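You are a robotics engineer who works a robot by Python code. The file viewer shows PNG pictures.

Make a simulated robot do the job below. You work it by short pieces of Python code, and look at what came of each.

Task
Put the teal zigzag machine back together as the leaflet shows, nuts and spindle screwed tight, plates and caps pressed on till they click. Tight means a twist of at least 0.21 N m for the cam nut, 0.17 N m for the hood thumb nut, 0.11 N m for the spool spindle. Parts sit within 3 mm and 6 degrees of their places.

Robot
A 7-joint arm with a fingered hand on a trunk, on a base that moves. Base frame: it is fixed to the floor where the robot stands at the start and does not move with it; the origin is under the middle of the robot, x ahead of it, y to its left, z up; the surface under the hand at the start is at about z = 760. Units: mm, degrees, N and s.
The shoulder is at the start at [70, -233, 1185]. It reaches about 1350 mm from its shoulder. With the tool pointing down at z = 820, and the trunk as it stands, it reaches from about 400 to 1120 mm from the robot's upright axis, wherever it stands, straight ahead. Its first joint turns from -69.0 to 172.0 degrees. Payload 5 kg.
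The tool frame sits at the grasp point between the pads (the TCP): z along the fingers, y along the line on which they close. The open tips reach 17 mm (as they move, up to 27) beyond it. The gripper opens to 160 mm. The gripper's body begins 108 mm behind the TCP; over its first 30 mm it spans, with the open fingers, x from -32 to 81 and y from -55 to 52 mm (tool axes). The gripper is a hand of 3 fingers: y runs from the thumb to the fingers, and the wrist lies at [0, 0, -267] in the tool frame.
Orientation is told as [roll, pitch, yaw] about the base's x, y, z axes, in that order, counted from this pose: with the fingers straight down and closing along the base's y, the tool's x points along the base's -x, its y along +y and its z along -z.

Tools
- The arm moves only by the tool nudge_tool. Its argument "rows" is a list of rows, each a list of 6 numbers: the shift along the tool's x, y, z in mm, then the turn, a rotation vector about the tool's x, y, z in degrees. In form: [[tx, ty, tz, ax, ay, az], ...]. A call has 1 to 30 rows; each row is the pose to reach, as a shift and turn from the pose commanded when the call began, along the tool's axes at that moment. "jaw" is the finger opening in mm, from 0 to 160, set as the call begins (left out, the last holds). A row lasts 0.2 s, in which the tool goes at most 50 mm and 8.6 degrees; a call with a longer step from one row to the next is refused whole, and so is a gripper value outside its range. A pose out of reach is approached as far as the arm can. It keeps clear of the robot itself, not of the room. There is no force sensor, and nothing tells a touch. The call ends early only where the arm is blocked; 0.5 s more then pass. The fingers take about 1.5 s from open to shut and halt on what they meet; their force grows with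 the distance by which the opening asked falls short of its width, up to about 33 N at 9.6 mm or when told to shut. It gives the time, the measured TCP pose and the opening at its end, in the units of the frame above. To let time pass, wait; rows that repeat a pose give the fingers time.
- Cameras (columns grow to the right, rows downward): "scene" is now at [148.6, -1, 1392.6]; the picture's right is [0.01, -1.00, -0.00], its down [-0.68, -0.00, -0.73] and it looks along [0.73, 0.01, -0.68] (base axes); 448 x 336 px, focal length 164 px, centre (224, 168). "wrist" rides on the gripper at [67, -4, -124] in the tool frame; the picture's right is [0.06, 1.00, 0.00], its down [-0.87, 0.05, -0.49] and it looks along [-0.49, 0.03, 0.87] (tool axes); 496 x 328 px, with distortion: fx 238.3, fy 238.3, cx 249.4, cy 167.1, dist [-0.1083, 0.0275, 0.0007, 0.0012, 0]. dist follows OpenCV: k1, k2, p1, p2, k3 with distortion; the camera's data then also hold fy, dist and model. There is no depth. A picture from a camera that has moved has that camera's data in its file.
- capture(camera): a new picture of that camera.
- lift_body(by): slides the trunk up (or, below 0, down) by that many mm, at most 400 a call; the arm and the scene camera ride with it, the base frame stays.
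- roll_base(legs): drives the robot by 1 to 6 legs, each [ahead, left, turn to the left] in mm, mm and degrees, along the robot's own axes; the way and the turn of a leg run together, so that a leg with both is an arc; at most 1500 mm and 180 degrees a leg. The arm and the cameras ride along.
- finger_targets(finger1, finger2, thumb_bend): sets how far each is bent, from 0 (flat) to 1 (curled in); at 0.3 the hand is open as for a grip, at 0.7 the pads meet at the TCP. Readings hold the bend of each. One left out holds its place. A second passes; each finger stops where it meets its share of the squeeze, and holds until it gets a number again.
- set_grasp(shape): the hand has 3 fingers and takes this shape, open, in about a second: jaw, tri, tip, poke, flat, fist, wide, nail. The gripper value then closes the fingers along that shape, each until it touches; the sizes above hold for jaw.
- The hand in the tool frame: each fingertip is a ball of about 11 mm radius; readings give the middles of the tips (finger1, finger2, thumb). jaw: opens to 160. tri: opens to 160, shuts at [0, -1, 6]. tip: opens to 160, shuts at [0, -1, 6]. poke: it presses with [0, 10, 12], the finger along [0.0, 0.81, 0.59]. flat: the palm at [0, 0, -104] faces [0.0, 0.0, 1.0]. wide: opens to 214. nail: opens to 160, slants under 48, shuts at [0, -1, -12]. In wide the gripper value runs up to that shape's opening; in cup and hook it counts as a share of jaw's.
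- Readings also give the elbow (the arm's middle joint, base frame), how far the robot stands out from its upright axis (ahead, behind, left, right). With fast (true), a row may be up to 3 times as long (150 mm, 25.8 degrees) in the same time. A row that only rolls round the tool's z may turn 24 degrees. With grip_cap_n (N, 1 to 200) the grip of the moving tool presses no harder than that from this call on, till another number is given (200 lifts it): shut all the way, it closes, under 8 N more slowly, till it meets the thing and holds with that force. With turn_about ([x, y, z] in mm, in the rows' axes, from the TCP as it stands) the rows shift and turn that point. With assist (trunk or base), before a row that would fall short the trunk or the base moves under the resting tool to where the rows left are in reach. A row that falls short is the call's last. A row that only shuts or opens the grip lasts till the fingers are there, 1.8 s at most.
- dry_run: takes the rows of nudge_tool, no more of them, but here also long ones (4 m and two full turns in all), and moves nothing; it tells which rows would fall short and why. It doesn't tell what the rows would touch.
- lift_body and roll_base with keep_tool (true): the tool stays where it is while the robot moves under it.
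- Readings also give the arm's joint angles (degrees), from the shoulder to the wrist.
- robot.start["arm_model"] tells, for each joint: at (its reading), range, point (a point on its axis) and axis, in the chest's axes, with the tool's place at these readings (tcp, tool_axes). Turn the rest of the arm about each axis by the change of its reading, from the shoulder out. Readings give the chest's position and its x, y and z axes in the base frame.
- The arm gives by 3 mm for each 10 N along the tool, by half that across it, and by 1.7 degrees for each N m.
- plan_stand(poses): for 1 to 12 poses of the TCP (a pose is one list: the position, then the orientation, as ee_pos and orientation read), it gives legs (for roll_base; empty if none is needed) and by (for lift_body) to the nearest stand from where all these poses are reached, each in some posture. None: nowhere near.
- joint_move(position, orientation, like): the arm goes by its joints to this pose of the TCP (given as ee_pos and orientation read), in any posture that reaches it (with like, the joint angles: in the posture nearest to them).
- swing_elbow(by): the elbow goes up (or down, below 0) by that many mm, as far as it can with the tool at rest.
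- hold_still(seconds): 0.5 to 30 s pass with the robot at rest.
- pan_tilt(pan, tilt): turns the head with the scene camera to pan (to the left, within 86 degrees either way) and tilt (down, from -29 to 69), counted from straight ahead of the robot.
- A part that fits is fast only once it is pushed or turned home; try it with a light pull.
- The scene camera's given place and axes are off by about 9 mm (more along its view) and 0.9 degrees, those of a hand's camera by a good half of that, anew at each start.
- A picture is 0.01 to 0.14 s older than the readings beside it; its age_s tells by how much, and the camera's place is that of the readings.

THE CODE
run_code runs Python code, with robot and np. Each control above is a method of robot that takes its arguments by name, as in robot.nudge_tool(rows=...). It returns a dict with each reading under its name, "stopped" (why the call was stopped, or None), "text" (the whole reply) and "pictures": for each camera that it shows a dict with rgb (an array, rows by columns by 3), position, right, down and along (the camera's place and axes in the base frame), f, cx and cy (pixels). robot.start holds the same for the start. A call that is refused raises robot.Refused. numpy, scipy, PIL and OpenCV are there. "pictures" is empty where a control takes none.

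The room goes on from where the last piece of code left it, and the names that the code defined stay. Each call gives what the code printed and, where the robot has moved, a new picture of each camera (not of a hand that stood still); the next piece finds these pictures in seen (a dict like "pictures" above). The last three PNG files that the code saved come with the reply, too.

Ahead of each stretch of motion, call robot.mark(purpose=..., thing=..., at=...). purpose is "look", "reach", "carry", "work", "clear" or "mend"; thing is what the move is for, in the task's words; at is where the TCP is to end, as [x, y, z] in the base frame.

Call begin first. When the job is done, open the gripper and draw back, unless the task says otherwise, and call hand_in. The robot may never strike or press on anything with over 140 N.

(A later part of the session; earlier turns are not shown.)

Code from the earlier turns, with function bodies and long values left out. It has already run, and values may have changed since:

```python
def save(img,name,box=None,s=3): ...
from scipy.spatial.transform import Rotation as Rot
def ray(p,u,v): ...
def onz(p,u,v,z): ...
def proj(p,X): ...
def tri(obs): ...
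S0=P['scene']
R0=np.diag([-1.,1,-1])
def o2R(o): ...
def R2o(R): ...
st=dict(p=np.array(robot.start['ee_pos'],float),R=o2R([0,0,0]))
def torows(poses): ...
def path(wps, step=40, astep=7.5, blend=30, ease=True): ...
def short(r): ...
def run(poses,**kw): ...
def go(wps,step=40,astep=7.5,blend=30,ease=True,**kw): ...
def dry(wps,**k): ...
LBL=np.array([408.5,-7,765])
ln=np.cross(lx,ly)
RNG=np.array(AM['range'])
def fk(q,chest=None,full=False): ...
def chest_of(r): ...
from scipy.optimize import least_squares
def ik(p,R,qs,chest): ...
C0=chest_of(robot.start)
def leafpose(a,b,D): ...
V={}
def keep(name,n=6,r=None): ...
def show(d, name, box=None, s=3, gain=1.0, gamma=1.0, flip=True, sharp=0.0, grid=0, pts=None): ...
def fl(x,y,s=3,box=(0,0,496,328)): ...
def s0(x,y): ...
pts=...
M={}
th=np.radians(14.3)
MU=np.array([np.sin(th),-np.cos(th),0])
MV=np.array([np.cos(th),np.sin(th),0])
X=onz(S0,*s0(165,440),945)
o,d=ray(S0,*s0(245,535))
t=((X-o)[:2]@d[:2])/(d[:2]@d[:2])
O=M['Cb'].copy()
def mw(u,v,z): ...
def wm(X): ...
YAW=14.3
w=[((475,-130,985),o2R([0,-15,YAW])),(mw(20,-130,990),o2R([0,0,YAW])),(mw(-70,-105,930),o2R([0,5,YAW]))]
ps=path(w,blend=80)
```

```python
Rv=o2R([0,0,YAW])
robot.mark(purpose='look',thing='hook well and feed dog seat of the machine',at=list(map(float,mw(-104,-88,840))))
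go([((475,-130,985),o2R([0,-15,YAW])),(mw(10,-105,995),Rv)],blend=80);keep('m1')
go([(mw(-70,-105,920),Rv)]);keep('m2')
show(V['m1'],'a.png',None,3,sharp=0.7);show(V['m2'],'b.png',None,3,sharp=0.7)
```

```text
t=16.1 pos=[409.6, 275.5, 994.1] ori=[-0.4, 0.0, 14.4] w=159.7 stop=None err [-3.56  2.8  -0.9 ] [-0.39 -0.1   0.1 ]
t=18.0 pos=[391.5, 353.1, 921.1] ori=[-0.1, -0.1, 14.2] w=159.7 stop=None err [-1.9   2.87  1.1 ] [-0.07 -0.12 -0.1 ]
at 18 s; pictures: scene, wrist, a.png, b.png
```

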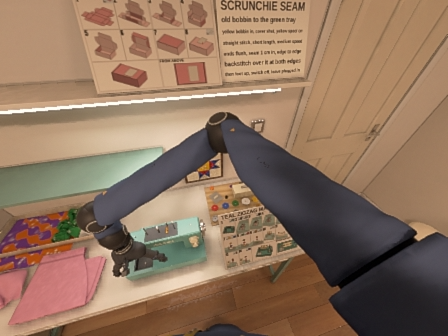

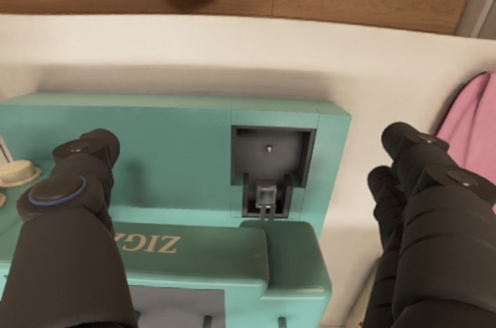

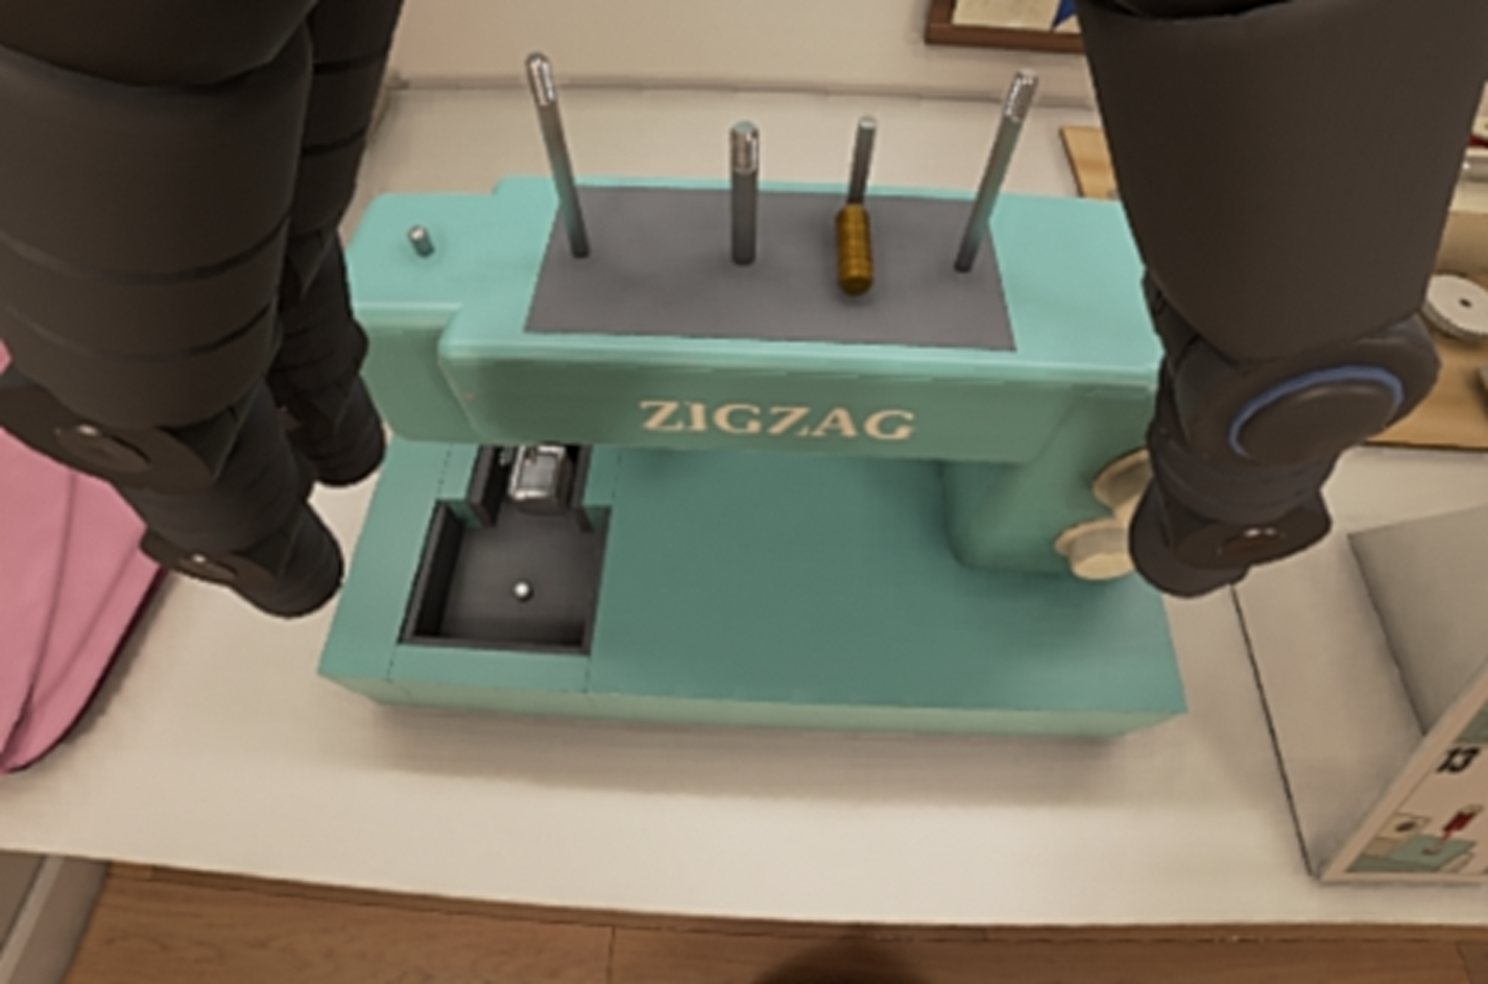

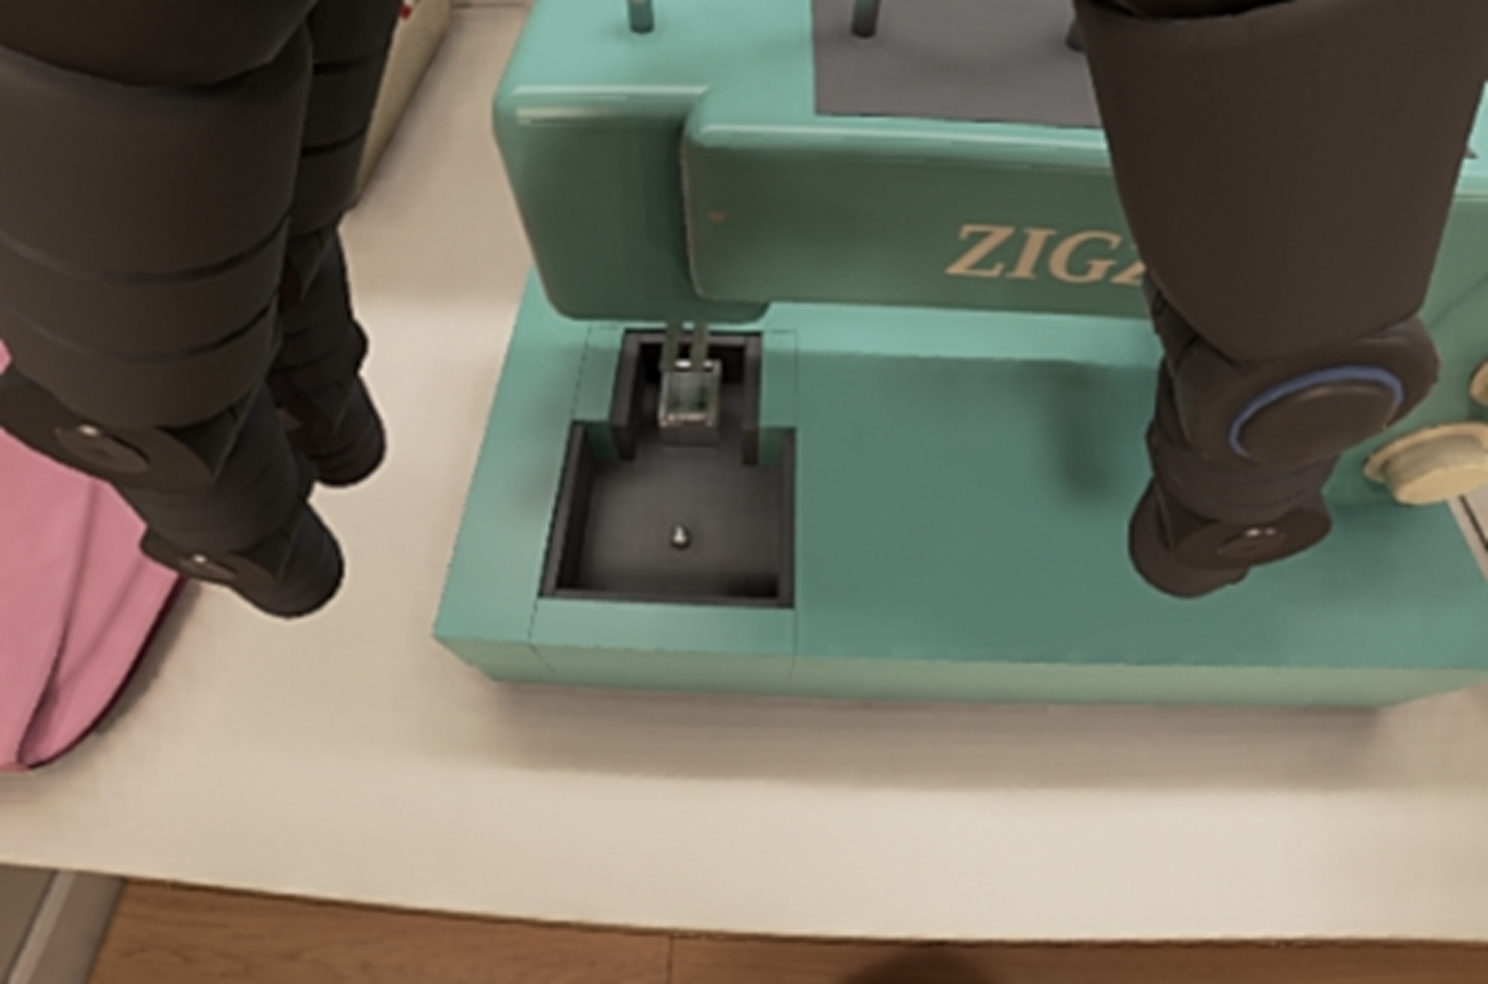

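```python
def T2(lst,pr=''):
    X,e=tri([(V[n],*uv) for n,uv in lst]);print(pr,wm(X),np.round(e,1));return X
for k,(a,b) in dict(bedFL=((319,672),(433,636)),wFL=((398,644),(538,597)),wFR=((591,654),(795,608)),wBR=((612,508),(796,429)),wBL=((437,501),(575,422)),pin=((522,590),(679,533)),gFL=((526,331),(816,114)),capb=((423,250),(641,26)),Lb=((580,253),(865,31))).items():
    T2([('m1',fl(*a)),('m2',fl(*b))],k)
show(V['m2'],'a.png',(215,110,330,240),9,gain=1.3,gamma=0.75,sharp=1,grid=10)
```

```text
bedFL [-174.92 -109.12  814.86] [0.5 0.5]
wFL [-139.95  -94.83  820.26] [0.8 0.8]
wFR [-54.72 -92.89 820.41] [0.4 0.4]
wBR [-55.75 -23.25 821.27] [0.7 0.7]
wBL [-138.03  -27.43  825.31] [0.4 0.4]
pin [-97.88 -57.96 797.84] [0.9 0.9]
gFL [-60.65 -33.65 955.79] [0.7 0.7]
capb [-101.75   -2.4   957.37] [0.4 0.4]
Lb [-49.38  -2.13 957.83] [0.5 0.5]
at 18 s; pictures: a.png
```

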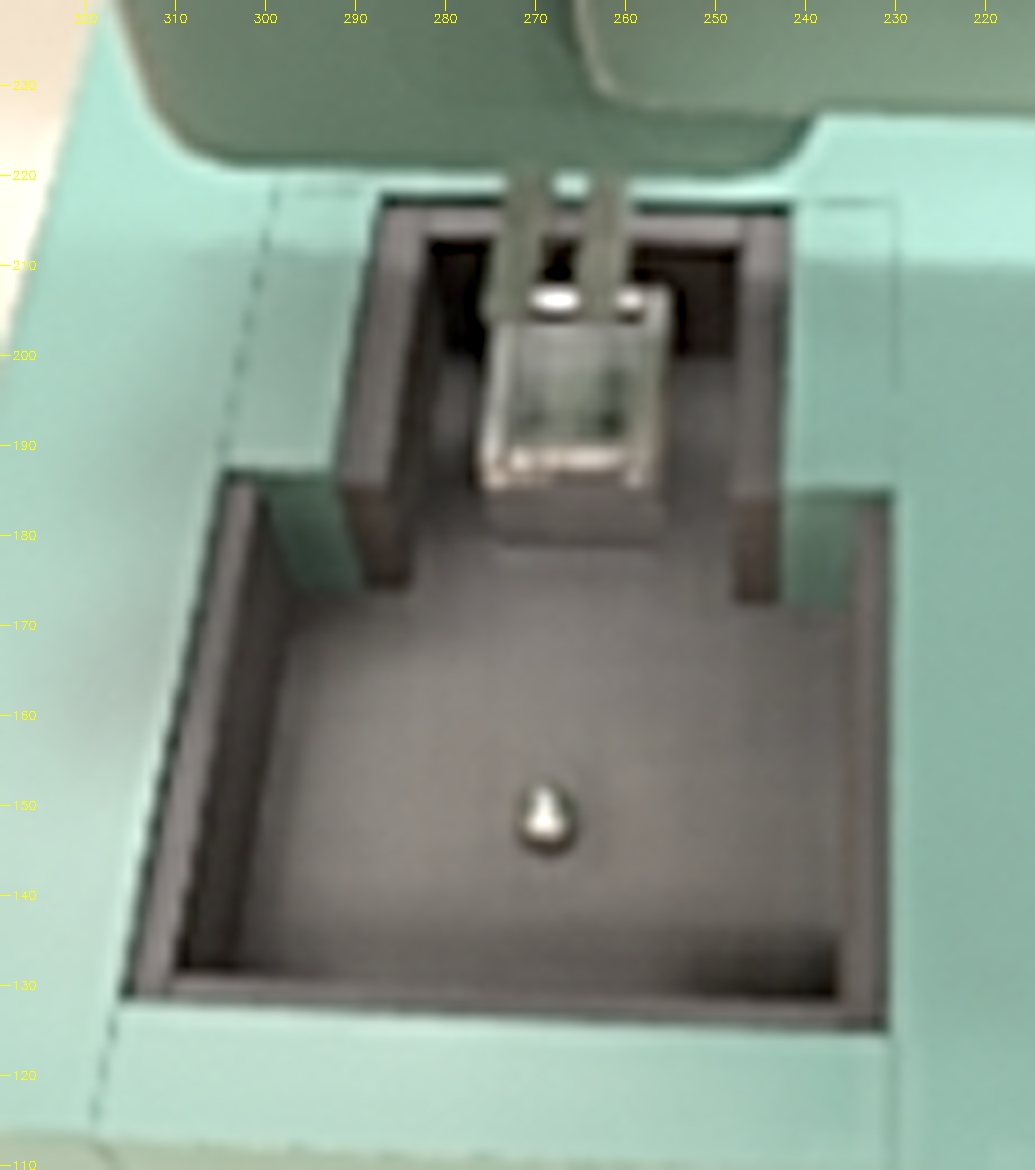

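```python
robot.mark(purpose='look',thing='feed dog seat under the presser foot',at=list(map(float,mw(-103,-80,853))))
go([(mw(-103,-80,853),o2R([0,-14,YAW]))]);keep('m3',10)
show(V['m3'],'a.png',None,3,sharp=0.7);show(V['m3'],'b.png',(185,90,320,235),8,gain=1.3,gamma=0.75,sharp=1,grid=10)
```

```text
t=19.0 pos=[407.5, 390.6, 853.1] ori=[-0.1, -13.6, 14.2] w=159.7 stop=None err [-1.98  2.22  0.1 ] [-0.19  0.36 -0.12]
at 19 s; pictures: scene, wrist, a.png, b.png
```

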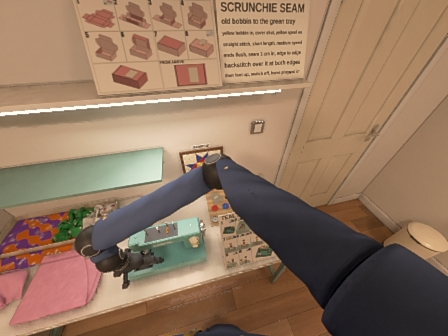

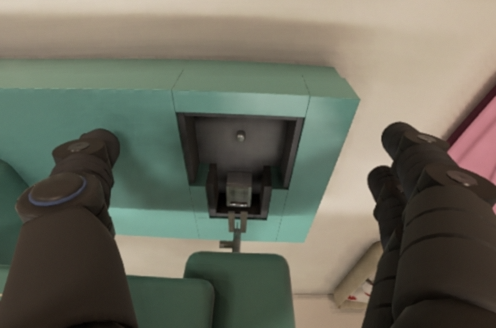

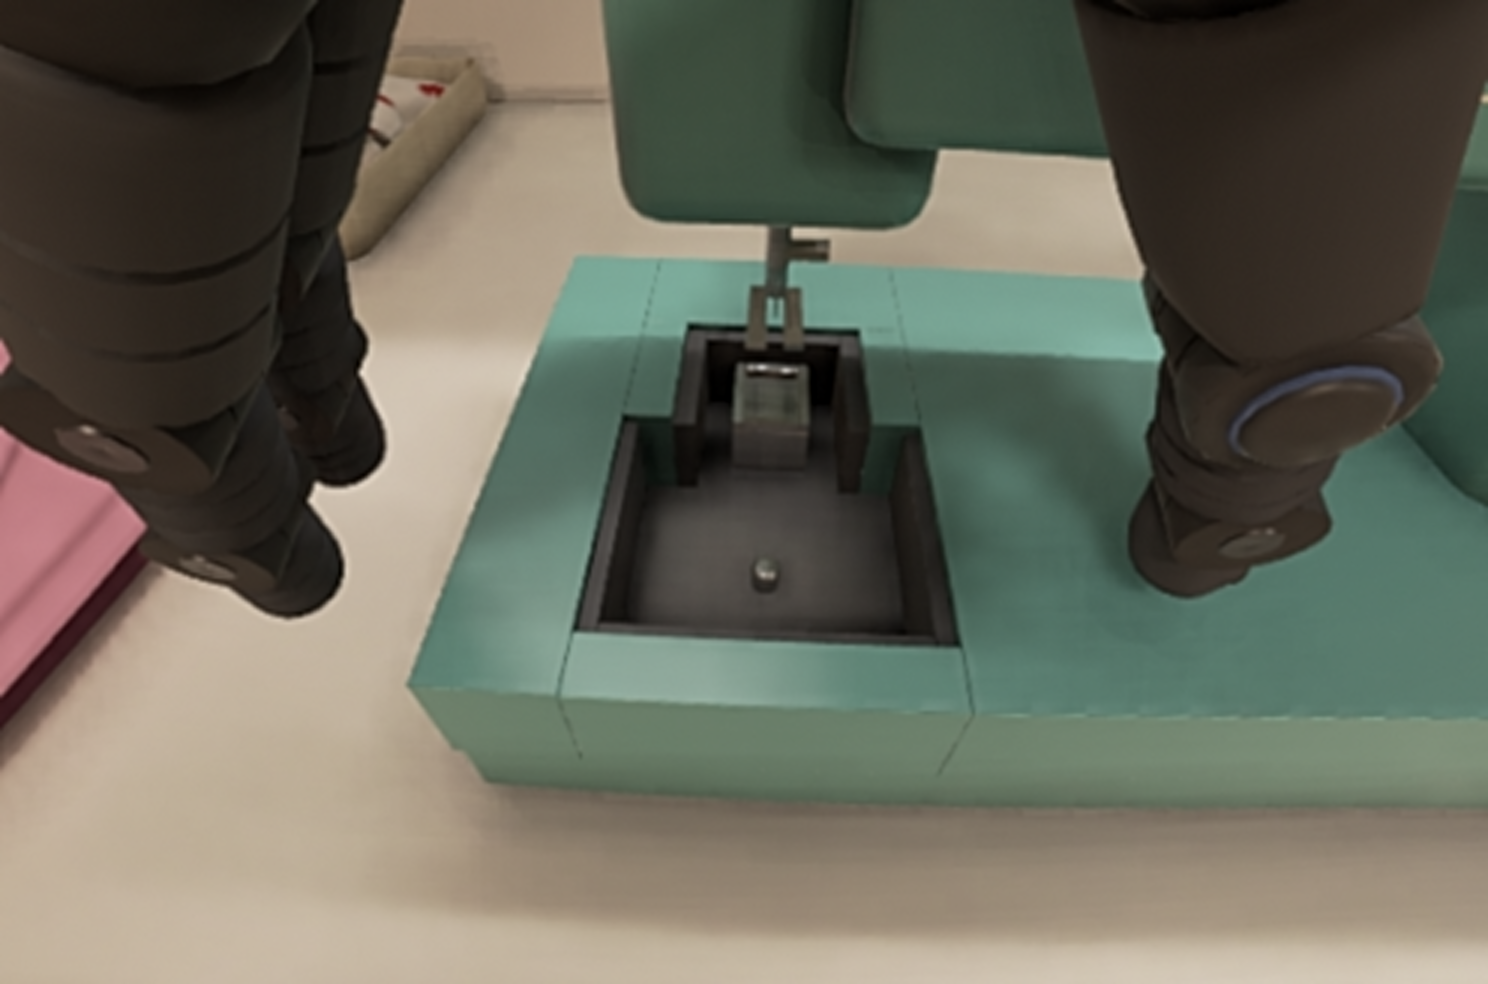

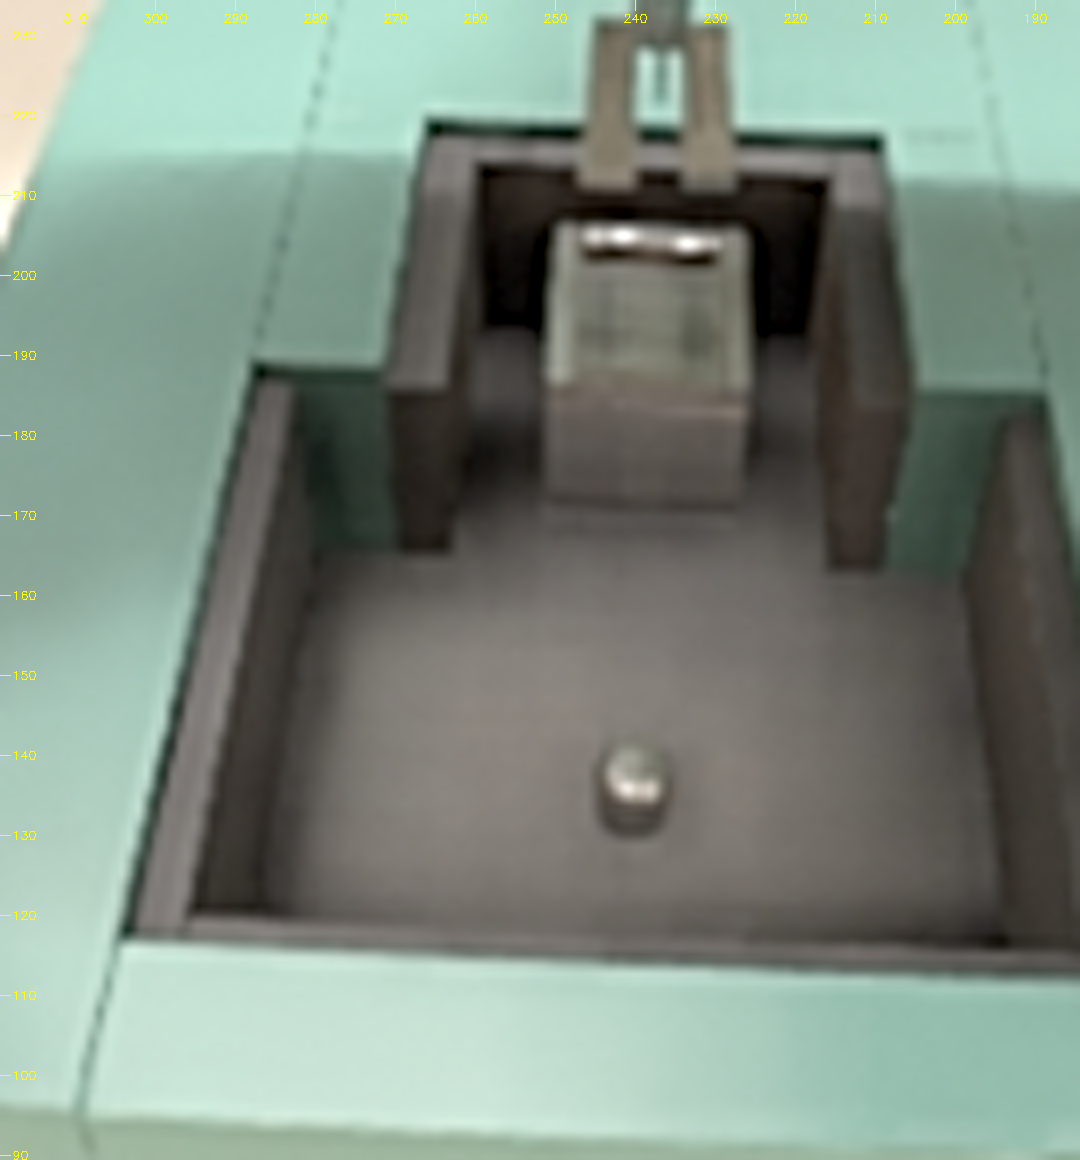

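```python
b2=(215,110,330,240);b3=(185,90,320,235)
f2=lambda x,y:fl(x,y,9,b2); f3=lambda x,y:fl(x,y,8,b3)
OBS={}
def add(k,**o): OBS.setdefault(k,{}).update(o)
add('wFL',m1=fl(398,644),m2=f2(118,998),m3=f3(120,936),m0=fl(74,935))
add('wFR',m1=fl(591,654),m2=f2(889,1032),m3=fl(961,647),m0=fl(226,927))
add('wBL',m1=fl(437,501),m2=f2(221,469),m3=f3(253,366))
add('wBR',m1=fl(612,508),m2=f2(893,490),m3=f3(1046,396))
add('nBL',m2=f2(380,195),m3=f3(426,120))
add('nBR',m2=f2(792,204),m3=f3(883,135))
add('lFLb',m2=f2(410,588),m3=f3(452,552))
add('lFRb',m2=f2(733,601),m3=f3(828,569))
add('lFLt',m2=f2(388,488),m3=f3(447,391))
add('lFRt',m2=f2(732,493),m3=f3(833,403))
add('lBL',m2=f2(424,239),m3=f3(478,164))
add('lBR',m2=f2(742,247),m3=f3(829,177))
add('iFL',m2=f2(172,972),m3=f3(191,911))
add('sFL',m2=f2(482,487),m3=f3(545,403))
add('sFR',m2=f2(660,490),m3=f3(750,412))
add('sBR',m2=f2(673,286),m3=f3(750,229))
add('sFLb',m2=f2(493,541),m3=f3(548,499))
add('sFRb',m2=f2(658,546),m3=f3(741,506))
add('fL',m2=f2(484,322),m3=f3(578,188))
add('fR',m2=f2(620,324),m3=f3(738,194))
add('pin',m1=fl(522,590),m2=f2(545,808),m3=f3(633,771))
add('bedFL',m1=fl(319,672),m2=fl(433,636),m3=fl(409,685))
add('bedFR',m1=fl(1187,712),m0=fl(713,928))
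add('gFL',m1=fl(526,331),m2=fl(816,114),m0=fl(52,752))
add('gFR',m1=fl(1015,351),m0=fl(401,735))
add('gBL',m1=fl(563,184),m0=fl(111,602))
add('gBR',m1=fl(985,199),m0=fl(424,579),W0=(850.5/3-0.5,55.5/3-0.5))
add('capb',m1=fl(423,250),m2=fl(641,26))
add('Lb',m1=fl(580,253),m2=fl(865,31),m0=fl(105,670))
add('Cb',m1=fl(743,258),m0=fl(222,663))
add('Ct',m1=fl(745,130),m0=fl(146,619))
add('Rb',m1=fl(963,266),m0=fl(384,653))
add('bFL',m0=fl(782,622),W0=(586.5/3-0.5,195.5/3-0.5))
add('bBL',m0=fl(745,309),W0=(686.5/3-0.5,553.5/3-0.5),m1=fl(1060,127))
add('red',m0=fl(821,470),W0=(569.5/3-0.5,362.5/3-0.5))
add('blue',m0=fl(914,464),W0=(481.5/3-0.5,380.5/3-0.5))
add('green',m0=fl(997,454),W0=(405.5/3-0.5,401.5/3-0.5))
add('gear',m0=fl(1086,451),m1=fl(1465,302))
add('hook',m0=fl(819,566),W0=(555.5/3-0.5,254.5/3-0.5))
add('lf1',LA=fl(1031,343),LB=fl(375,478))
add('lf2',LA=fl(1018,657),LB=fl(367,781))
add('lf3',LA=fl(1236,661),LB=fl(600,803))
add('lf4',LA=fl(777,650),LB=fl(157,765))
for n,d in V.items():
    if 'meas' in d:
        p,R=d['meas'];Rc=np.array([d['right'],d['down'],d['along']]).T
        print(n,R.T@(d['position']-p),Rot.from_matrix(R.T@Rc).as_rotvec(degrees=True))
for k,o in OBS.items(): T2(list(o.items()),k)
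```

```text
W0 [  65.92   -3.9  -124.78] [-23.71 -22.12  84.57]
m0 [  65.1    -4.56 -123.67] [-23.54 -22.13  84.42]
LA [  67.26   -4.81 -124.77] [-23.65 -22.05  84.24]
LB [  65.74   -3.13 -125.07] [-23.65 -22.12  84.24]
m1 [  65.39   -5.03 -123.67] [-23.66 -22.24  84.6 ]
m2 [  66.03   -4.39 -123.81] [-23.59 -22.14  84.37]
m3 [  65.16   -4.46 -123.89] [-23.49 -22.16  84.25]
wFL [-139.04  -95.74  821.38] [0.1 1.8 1.7 3.4]
wFR [-54.62 -94.53 822.86] [0.8 1.4 1.2 2.8]
wBL [-140.26  -25.29  822.42] [1.3 0.9 0.4]
wBR [-56.02 -23.1  822.11] [1.4 0.9 0.5]
nBL [-127.45   22.73  821.44] [0. 0.]
nBR [-70.97  23.99 821.92] [0. 0.]
lFLb [-120.63  -22.22  791.98] [0.2 0.2]
lFRb [-76.1  -21.65 792.08] [0.1 0.1]
lFLt [-120.18  -23.49  818.82] [0.1 0.1]
lFRt [-77.39 -18.76 815.28] [0.9 0.9]
lBL [-120.62   16.74  819.59] [0.1 0.1]
lBR [-77.51  18.34 819.18] [0.1 0.1]
iFL [-135.17  -90.39  820.15] [0.1 0.1]
sFL [-109.55  -18.76  813.23] [0.4 0.4]
sFR [-86.56 -16.64 811.55] [0.4 0.4]
sBR [-86.75  16.85 811.81] [0.1 0.1]
sFLb [-109.6   -15.96  795.36] [0.1 0.1]
sFRb [-86.73 -15.8  795.91] [0.2 0.2]
fL [-107.42  -10.8   837.24] [0.2 0.2]
fR [-90.69 -10.18 837.19] [0.3 0.3]
pin [-97.77 -58.2  798.97] [1.1 0.6 0.5]
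bedFL [-172.07 -110.3   820.47] [0.9 0.5 0.4]
bedFR [ 198.46 -107.41  823.08] [0.9 0.9]
gFL [-60.01 -35.11 956.01] [0.5 1.6 1.8]
gFR [ 85.86 -34.28 956.74] [1.1 1.1]
gBL [-59.65  29.5  956.95] [2. 2.]
gBR [ 84.94  31.99 957.71] [1.4 1.9 0.8]
capb [-101.75   -2.4   957.37] [0.4 0.4]
Lb [-48.95  -2.54 957.36] [0.2 1.3 1.5]
Cb [  3.53  -1.79 956.6 ] [0.9 0.9]
Ct [   3.24   -1.2  1002.21] [0.3 0.3]
Rb [ 73.71  -0.77 957.36] [1.1 1.1]
bFL [255.44  76.71 759.98] [1. 1.]
bBL [253.5  384.88 763.82] [2.5 1.1 1.9]
red [297.11 188.76 779.94] [0.2 0.2]
blue [369.55 188.65 780.13] [0.3 0.3]
green [436.89 192.42 780.84] [0.5 0.5]
gear [507.34 189.01 785.87] [2.1 2.1]
hook [284.61 109.89 776.93] [0.7 0.7]
lf1 [489.72 -78.1  921.84] [0.6 0.6]
lf2 [ 489.98 -123.89  847.75] [0.4 0.4]
lf3 [ 556.78 -122.76  846.35] [0.3 0.3]
lf4 [ 422.51 -123.7   845.49] [0.3 0.3]
at 19 s; pictures: none, as the robot has not moved
```

```python
from scipy.sparse import lil_matrix
CAL=np.zeros(6)   # camera-frame shift (mm), rotvec (deg)
def Rcam(d): 
    Rc=np.array([d['right'],d['down'],d['along']]).T
    U,_,Vt=np.linalg.svd(Rc);return U@Vt
def corr(d,cal=None,dv=None):
    cal=CAL if cal is None else cal
    if dv is None: dv=d.get('dv',np.zeros(6))
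    Rc=Rcam(d);pos=d['position']+Rc@cal[:3]+dv[:3]
    Rn=Rot.from_rotvec(dv[3:],degrees=True).as_matrix()@Rc@Rot.from_rotvec(cal[3:],degrees=True).as_matrix()
    e={k:d[k] for k in('f','cx','cy','fy','dist')};e.update(position=pos,right=Rn[:,0],down=Rn[:,1],along=Rn[:,2]);return e
def BA(OBS,sp=0.6,sa=0.1,spx=0.4,extra=None,verbose=True,calprior=None):
    global CAL
    ks=[k for k in OBS if len(OBS[k])>=2];vs=sorted({n for k in ks for n in OBS[k]})
    X0=np.array([tri([(corr(V[n]),*uv) for n,uv in OBS[k].items()])[0] for k in ks])
    byv={n:([i for i,k in enumerate(ks) if n in OBS[k]],np.array([OBS[k][n] for k in ks if n in OBS[k]])) for n in vs}
    nv=len(vs)
    def f(x):
        cal=x[:6];dv=x[6:6+6*nv].reshape(-1,6);X=x[6+6*nv:].reshape(-1,3)
        res=[((proj(corr(V[n],cal,dv[j]),X[byv[n][0]])-byv[n][1])/spx).ravel() for j,n in enumerate(vs)]
        res=np.concatenate(res);res=np.sign(res)*np.sqrt(2*4*(np.sqrt(1+res**2/4)-1))
        out=[res,(dv[:,:3]/sp).ravel(),(dv[:,3:]/sa).ravel(),cal[:3]/4,cal[3:]/0.5]
        if extra: out.append(extra(cal,dict(zip(ks,X))))
        return np.concatenate(out)
    x0=np.r_[CAL,np.concatenate([V[n].get('dv',np.zeros(6)) for n in vs]),X0.ravel()]
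    s=least_squares(f,x0,method='trf',max_nfev=15)
    cov=np.linalg.inv(s.jac.T@s.jac);CAL=s.x[:6].copy()
    print('cal',CAL,'+-',np.sqrt(np.diag(cov))[:6],'cost',s.cost)
    for j,n in enumerate(vs):
        V[n]['dv']=s.x[6+6*j:12+6*j].copy()
        if verbose: print(n,V[n]['dv'])
    return dict(zip(ks,s.x[6+6*nv:].reshape(-1,3)))
XP=BA(OBS)
for k,X in XP.items(): print(k,wm(X),max(np.linalg.norm(proj(corr(V[n]),X)[0]-uv) for n,uv in OBS[k].items()).round(1))
def sph(d,c,r,n=40):
    o=d['position'];a=c-o;L=np.linalg.norm(a);a/=L;e1=np.cross(a,[0.3,0.2,1]);e1/=np.linalg.norm(e1);e2=np.cross(a,e1)
    rr=r*np.sqrt(1-(r/L)**2);cc=c-a*r*r/L;t=np.linspace(0,2*np.pi,n,endpoint=False)
    return proj(d,cc+rr*(np.outer(np.cos(t),e1)+np.outer(np.sin(t),e2)))
d=V['m3'];p,R=d['meas']
pts=np.vstack([sph(corr(d),p+R@t,11) for t in d['tips']])
show(d,'a.png',(40,105,140,205),8,gamma=0.6,pts=pts);show(d,'b.png',(350,105,450,215),8,gamma=0.6,pts=pts)
```

```text
cal [ 0.88  2.52  1.13 -0.41  0.27  0.23] +- [3.62 2.95 2.9  0.26 0.19 0.15] cost 29.34031521751129
LA [ 0.18  0.05 -0.14  0.01  0.   -0.  ]
LB [-0.18 -0.05  0.14 -0.    0.    0.02]
W0 [ 0.02 -0.24  0.03 -0.05 -0.02 -0.  ]
m0 [ 0.18  0.14 -0.06  0.11 -0.06  0.  ]
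m1 [ 0.11  0.24 -0.02  0.01  0.03 -0.05]
m2 [-0.23 -0.13 -0.03 -0.07  0.02  0.03]
m3 [-0.07 -0.01  0.07 -0.02  0.    0.01]
wFL [-142.34  -90.44  822.41] 0.7
wFR [-57.36 -89.96 824.25] 0.6
wBL [-142.98  -20.45  823.5 ] 0.3
wBR [-58.36 -19.19 823.84] 0.3
nBL [-129.42   25.86  823.99] 0.1
nBR [-73.06  27.   824.24] 0.0
lFLb [-122.8   -18.47  793.8 ] 0.2
lFRb [-78.29 -18.1  793.91] 0.2
lFLt [-122.22  -20.01  820.8 ] 0.1
lFRt [-79.77 -15.63 817.6 ] 1.0
lBL [-122.59   19.95  822.02] 0.1
lBR [-79.61  21.43 821.47] 0.1
iFL [-137.37  -86.45  820.93] 0.1
sFL [-111.72  -15.32  815.31] 0.5
sFR [-88.77 -13.26 813.6 ] 0.5
sBR [-88.83  20.05 814.09] 0.1
sFLb [-111.76  -12.33  797.29] 0.1
sFRb [-88.88 -12.27 797.81] 0.2
fL [-109.29   -7.63  839.35] 0.2
fR [-92.55  -7.03 839.2 ] 0.4
pin [-100.26  -54.01  800.52] 0.1
bedFL [-175.31 -105.71  820.51] 0.3
bedFR [ 195.13 -101.9   822.22] 0.2
gFL [-62.38 -30.21 957.15] 0.2
gFR [ 83.38 -29.35 957.43] 0.0
gBL [-63.04  35.76 958.52] 0.9
gBR [ 82.93  37.59 958.6 ] 0.4
capb [-103.71    2.03  958.51] 0.2
Lb [-51.07   2.25 958.79] 0.4
Cb [  0.88   3.47 957.88] 0.2
Ct [   1.04    3.54 1003.61] 0.9
Rb [ 71.28   4.31 958.32] 0.0
bFL [251.82  83.37 763.95] 0.1
bBL [251.15 392.59 765.75] 0.2
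red [293.3  194.27 785.14] 0.1
blue [365.36 194.25 784.57] 0.1
green [432.46 198.07 784.61] 0.0
gear [505.96 196.13 783.92] 0.2
hook [280.93 116.18 780.95] 0.1
lf1 [487.53 -75.43 924.62] 0.2
lf2 [ 487.43 -120.82  850.34] 0.7
lf3 [ 554.22 -119.2   848.15] 0.2
lf4 [ 420.14 -121.06  848.87] 0.1
at 19 s; pictures: a.png, b.png
```

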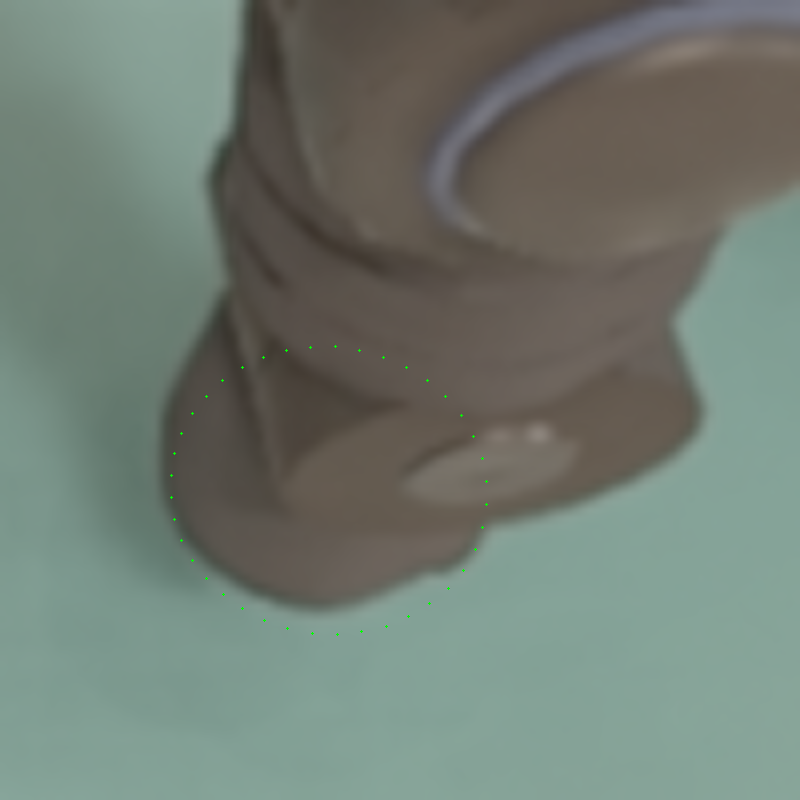

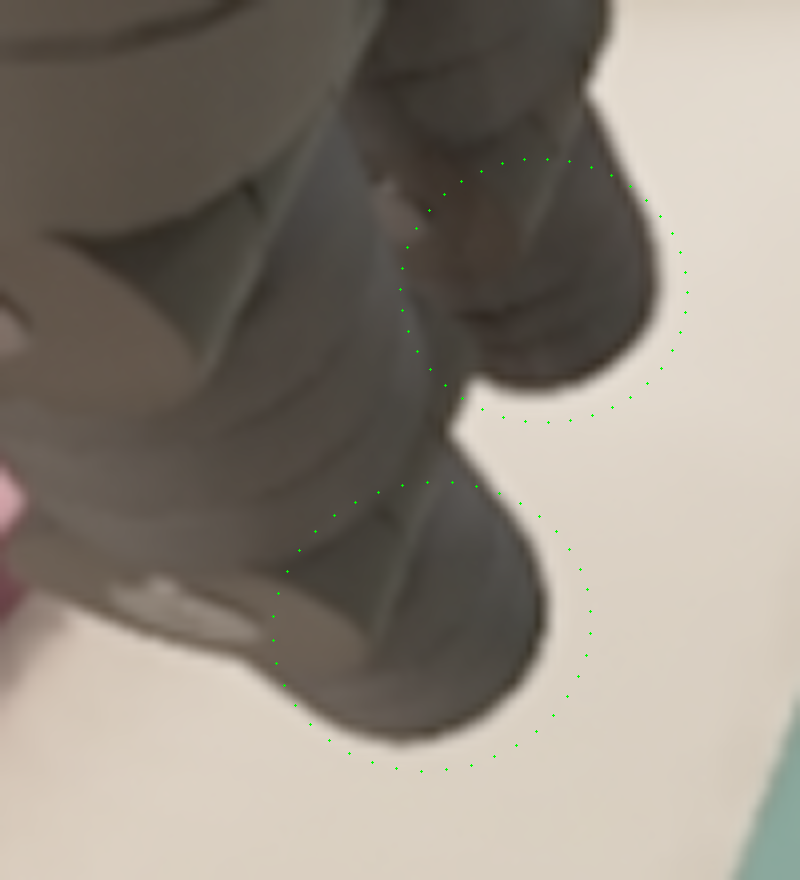

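```python
def Rt(yaw=0,tilt=0,spin=0):
    # yaw: direction (from machine +v, ccw) in which fingers lean; spin: turn about the tool axis (0: camera below/robot side, 180: camera above)
    return Rot.from_euler('z',YAW+yaw,degrees=True).as_matrix()@Rot.from_euler('y',-tilt,degrees=True).as_matrix()@Rot.from_euler('z',spin,degrees=True).as_matrix()@R0
def ikm(p,R,chest,qs):
    mid=RNG.mean(1);hw=(RNG[:,1]-RNG[:,0])/2
    def f(q):
        a,b=fk(q,chest);return np.r_[a-p,200*Rot.from_matrix(b@R.T).as_rotvec(),0.3*((q-mid)/hw)**5]
    best=None
    for q7 in (-120,0,120):
        q=np.array(qs,float);q[6]=q7
        s=least_squares(f,np.clip(q,RNG[:,0]+1,RNG[:,1]-1),bounds=(RNG[:,0],RNG[:,1]),max_nfev=60)
        if best is None or s.cost<best.cost: best=s
    return best.x.round(),round(np.linalg.norm(best.fun[:6]),1)
print(st['r']['text'])
for dz in (-100,50,200):
    ch=(C0[0]+[0,0,dz],C0[1]);print('dz',dz)
    for n,p,R in (('dogplace',mw(-100,0,833),Rt(0,55,180)),('dogplace0',mw(-100,0,833),Rt(0,45,0)),('hook',mw(-100,-54,815),Rt(0,20,0)),('survey',mw(570,200,930),Rt(0,-20,0)),('dogpick',mw(530,370,778),Rt(90,55,180)),('dogpick2',mw(530,370,778),Rt(-90,55,180)),('far',mw(600,370,800),Rt(0,0,0)),('spool',mw(143,5,1080),Rt(0,0,0))):
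        print(n,*ikm(p,R,ch,st['r']['joint angles']))
```

```text
time_s: 19.0
ee_pos: [407.5, 390.6, 853.1]
orientation: [-0.1, -13.6, 14.2]
gripper_width: 159.7
shape: jaw
bend: [0.3, 0.3, 0.3]
fingertips: [[15.1, 89.4, 6.4], [-14.7, 90.2, 5.7], [0.1, -91.6, 4.9]]
joint angles: [72.5, -23.7, -113.0, 91.8, -78.2, -29.9, 103.6]
elbow: [546.1, 25.9, 1323.8]
joints allow a turn about the tool's z of: [70.0, -270.0]
trunk travel left (down, up): [-875.0, 65.0]
robot x, y, heading: [-0.5, -1.2, -0.0]
stands out: [637.0, 280.0, 497.0, 323.0]
chest position: [5.7, 1.9, 1486.4]
chest axes: [[1.0, 0.0, -0.0037], [0.0, 1.0, -0.0006], [0.0037, 0.0006, 1.0]]
head pan, tilt: [0.4, 42.7]
dz -100
dogplace [  54.  -12.  -86.  119.    0. -115.  167.] 14.4
dogplace0 [114. -23. -97. 114. -84. -24. 123.] 25.1
hook [116. -23. -96. 108. -77.  -0. 118.] 0.0
survey [ 125.    8. -147.   70.  -80.   61.   24.] 0.0
dogpick [  93.   21. -113.   41.  -57.   72.  113.] 0.0
dogpick2 [ 106.  -13. -147.   56.  -84.    9.  -46.] 22.9
far [ 107.   12. -129.   52.  -72.   35.   26.] 0.0
spool [ 140.    6. -104.  107.  -66.   45.   90.] 0.0
dz 50
dogplace [  67.  -14. -113.  111.   35. -111.  164.] 0.0
dogplace0 [  95.  -23. -107.  110.  -84.  -41.  119.] 34.5
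hook [  93.  -23. -101.  105.  -84.  -19.  114.] 6.7
survey [ 114.   12. -140.   72.  -74.   48.   33.] 0.0
dogpick [  83.   16. -118.   30.  -47.   76.  114.] 0.0
dogpick2 [  90.  -15. -147.   42.  -84.    2.  -48.] 18.2
far [  96.   12. -123.   49.  -69.   25.   25.] 0.0
spool [ 127.    5. -105.  113.  -64.   30.   96.] 0.0
dz 200
dogplace [  63.  -16. -127.  100.   49. -102.  163.] 0.0
dogplace0 [ 40.  -6. -92. 102. -24. -99.  15.] 0.0
hook [  76.  -23. -109.   96.  -84.  -34.  107.] 1.2
survey [ 102.   14. -135.   68.  -72.   38.   34.] 0.0
dogpick [  68.    8. -128.    8.   -0.   86.  149.] 4.1
dogpick2 [  64.  -10.  -65.   16.  -56.  -88. -104.] 0.0
far [  82.    9. -115.   34.  -69.   17.   16.] 0.0
spool [ 113.    3. -107.  114.  -66.   14.   96.] 0.0
at 19 s; pictures: none, as the robot has not moved
```

```python
def chest_at(u,v,hd,dz):
    b=mw(u,v,0);Rz=Rot.from_euler('z',hd,degrees=True).as_matrix()
    return (b+Rz@np.array([6,0,1185+dz]),Rz)
print('now',wm([0,0,0]))
tests=(('dogplace',mw(-100,0,833),Rt(0,55,180)),('dogplace0',mw(-100,0,833),Rt(0,45,0)),('hook',mw(-100,-54,815),Rt(0,20,0)),('survey',mw(570,200,930),Rt(0,-20,0)),('dogpick',mw(530,370,778),Rt(90,55,180)),('dogpick2',mw(530,370,778),Rt(-90,55,180)),('far',mw(600,370,800),Rt(0,0,0)),('front',mw(660,110,790),Rt(0,0,0)),('spool',mw(143,5,1080),Rt(0,0,0)))
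for c in ((40,-570,14,100),(100,-560,20,100),(60,-560,22,200)):
    ch=chest_at(*c);print(c)
    for n,p,R in tests: print('  ',n,*ikm(p,R,ch,[95,0,-110,90,-60,10,90]))
```

```text
now [ 172.2  -572.72    0.  ]
(40, -570, 14, 100)
   dogplace [  87.   -5. -140.  125.   66. -115.  172.] 3.8
   dogplace0 [ 107.  -23. -131.  124.  -81.  -37.  153.] 0.0
   hook [ 104.   -7. -121.  124.  -68.  -21.  129.] 0.0
   survey [ 114.   39. -143.   75.  -79.   37.   23.] 0.0
   dogpick [  78.   36. -125.   28.  -32.   85.  119.] 0.0
   dogpick2 [  88.   11. -144.   50.  -84.   -8.  -46.] 0.0
   far [  93.   38. -120.   52.  -69.   19.   16.] 0.0
   front [  96.   69. -116.   94.  -70.    1.   24.] 0.0
   spool [ 129.   31. -118.  129.  -65.   22.   94.] 0.0
(100, -560, 20, 100)
   dogplace [  79.    3. -129.  124.   54. -115.  172.] 14.2
   dogplace0 [ 106.  -23. -129.  121.  -84.  -33.  156.] 0.0
   hook [ 104.   -9. -121.  122.  -68.  -19.  134.] 0.0
   survey [ 117.   47. -142.   84.  -79.   33.   32.] 0.0
   dogpick [  79.   49. -112.   44.  -47.   70.  109.] 0.0
   dogpick2 [  92.   15. -147.   61.  -84.   -4.  -37.] 4.2
   far [  95.   48. -119.   65.  -68.   13.   24.] 0.0
   front [  96.   77. -114.  102.  -71.   -3.   31.] 0.0
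   spool [ 129.   31. -117.  131.  -65.   22.  102.] 0.0
(60, -560, 22, 200)
   dogplace [  45.   20.  -94.  120.  -31. -110. -141.] 0.0
   dogplace0 [  32.   20.  -75.  121.  -31. -106.   23.] 0.0
   hook [  93.   -4. -127.  120.  -69.  -30.  131.] 0.0
   survey [ 107.   53. -137.   80.  -77.   26.   28.] 0.0
   dogpick [  69.   44. -117.   27.  -31.   81.  114.] 0.0
   dogpick2 [  81.   19. -139.   49.  -83.  -13.  -42.] 0.0
   far [  84.   50. -113.   57.  -64.   11.   18.] 0.0
   front [  80.   78. -108.   95.  -62.   -4.   24.] 0.0
   spool [ 120.   38. -120.  134.  -66.   10.  100.] 0.0
at 19 s; pictures: none, as the robot has not moved
```

```python
w=[(mw(-80,-120,960),Rt(0,5)),(mw(40,-100,1075),Rt(0,0)),(mw(260,60,1080),Rt(0,-8)),(mw(375,195,935),Rt(0,-20))]
dry(w,blend=80);dry(w+[(mw(570,195,935),Rt(0,-20))],blend=80)
```

```text
every row is in reach
fingertips at the last pose, as now bent (base frame): [[755.0, 77.0, 936.0], [783.0, 84.0, 926.0], [814.0, -96.0, 932.0]]
every row is in reach
fingertips at the last pose, as now bent (base frame): [[803.0, -112.0, 936.0], [831.0, -105.0, 926.0], [862.0, -285.0, 932.0]]
at 19 s; pictures: scene, wrist
```

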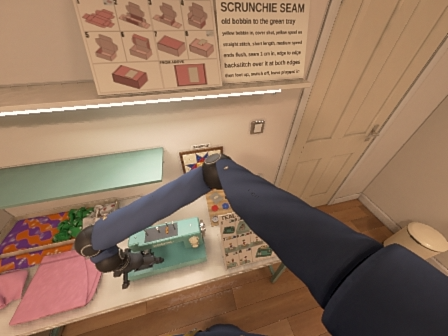

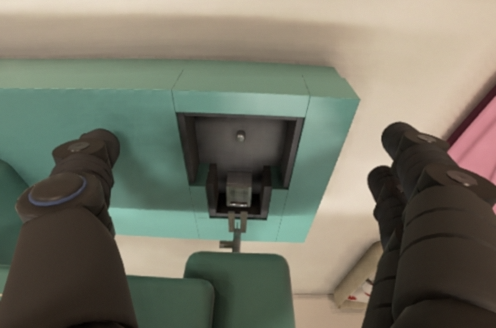

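```python
robot.mark(purpose='look',thing='parts on the board',at=list(map(float,mw(375,195,935))))
go(w,blend=80);keep('b1',8)
show(V['b1'],'a.png',None,3,sharp=0.7)
```

```text
t=24.4 pos=[793.2, -7.3, 938.7] ori=[-0.1, 20.0, 14.3] w=159.7 stop=None err [-0.82 -0.41  3.7 ] [-0.09 -0.02  0.03]
at 24 s; pictures: scene, wrist, a.png
```

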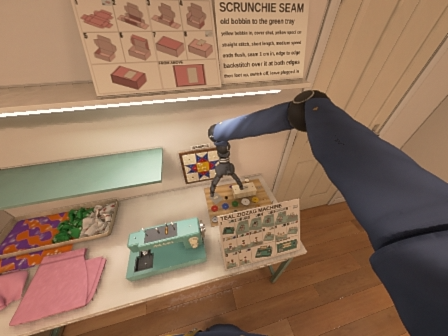

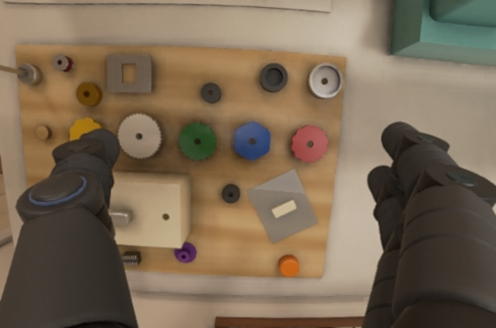

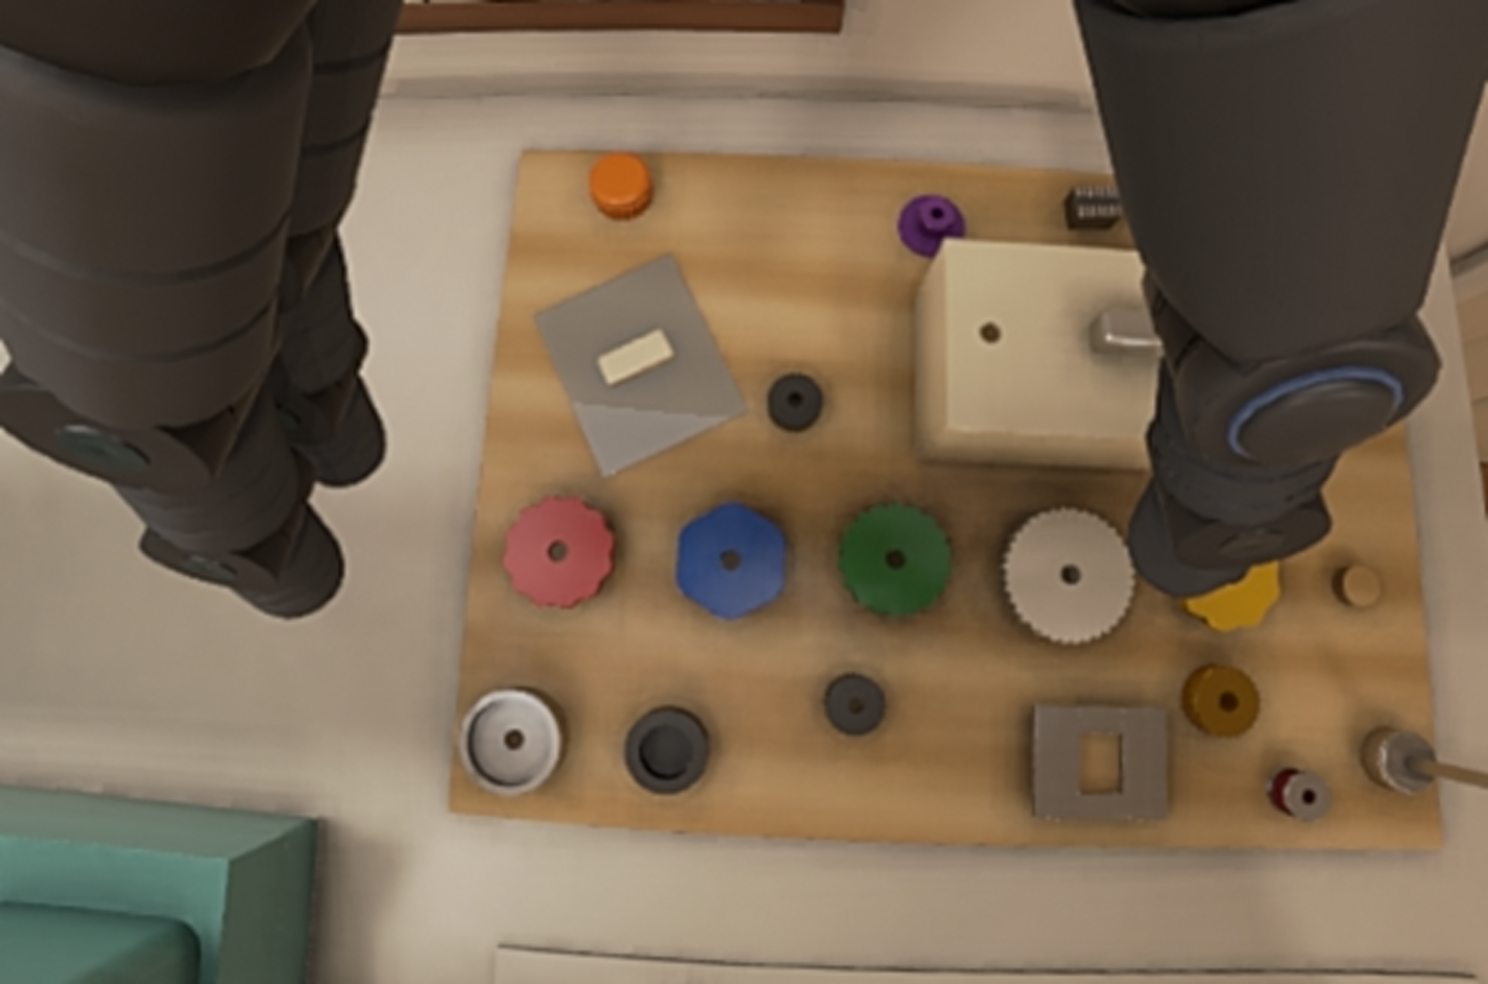

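```python
robot.mark(purpose='look',thing='feed dog on the board',at=list(map(float,mw(560,270,915))))
w=[(mw(560,270,915),Rt(0,-12))]
d=dry(w)
if 'every row' in d['text']:
    go(w);keep('b2',8)
    show(V['b2'],'a.png',None,3,sharp=0.7)
```

```text
every row is in reach
fingertips at the last pose, as now bent (base frame): [[874.0, -84.0, 914.0], [902.0, -77.0, 908.0], [933.0, -257.0, 912.0]]
t=26.4 pos=[912.8, -165.7, 917.3] ori=[0.0, 11.9, 14.3] w=159.7 stop=None err [0.4  1.93 2.3 ] [ 0.02 -0.1   0.  ]
at 26 s; pictures: scene, wrist, a.png
```

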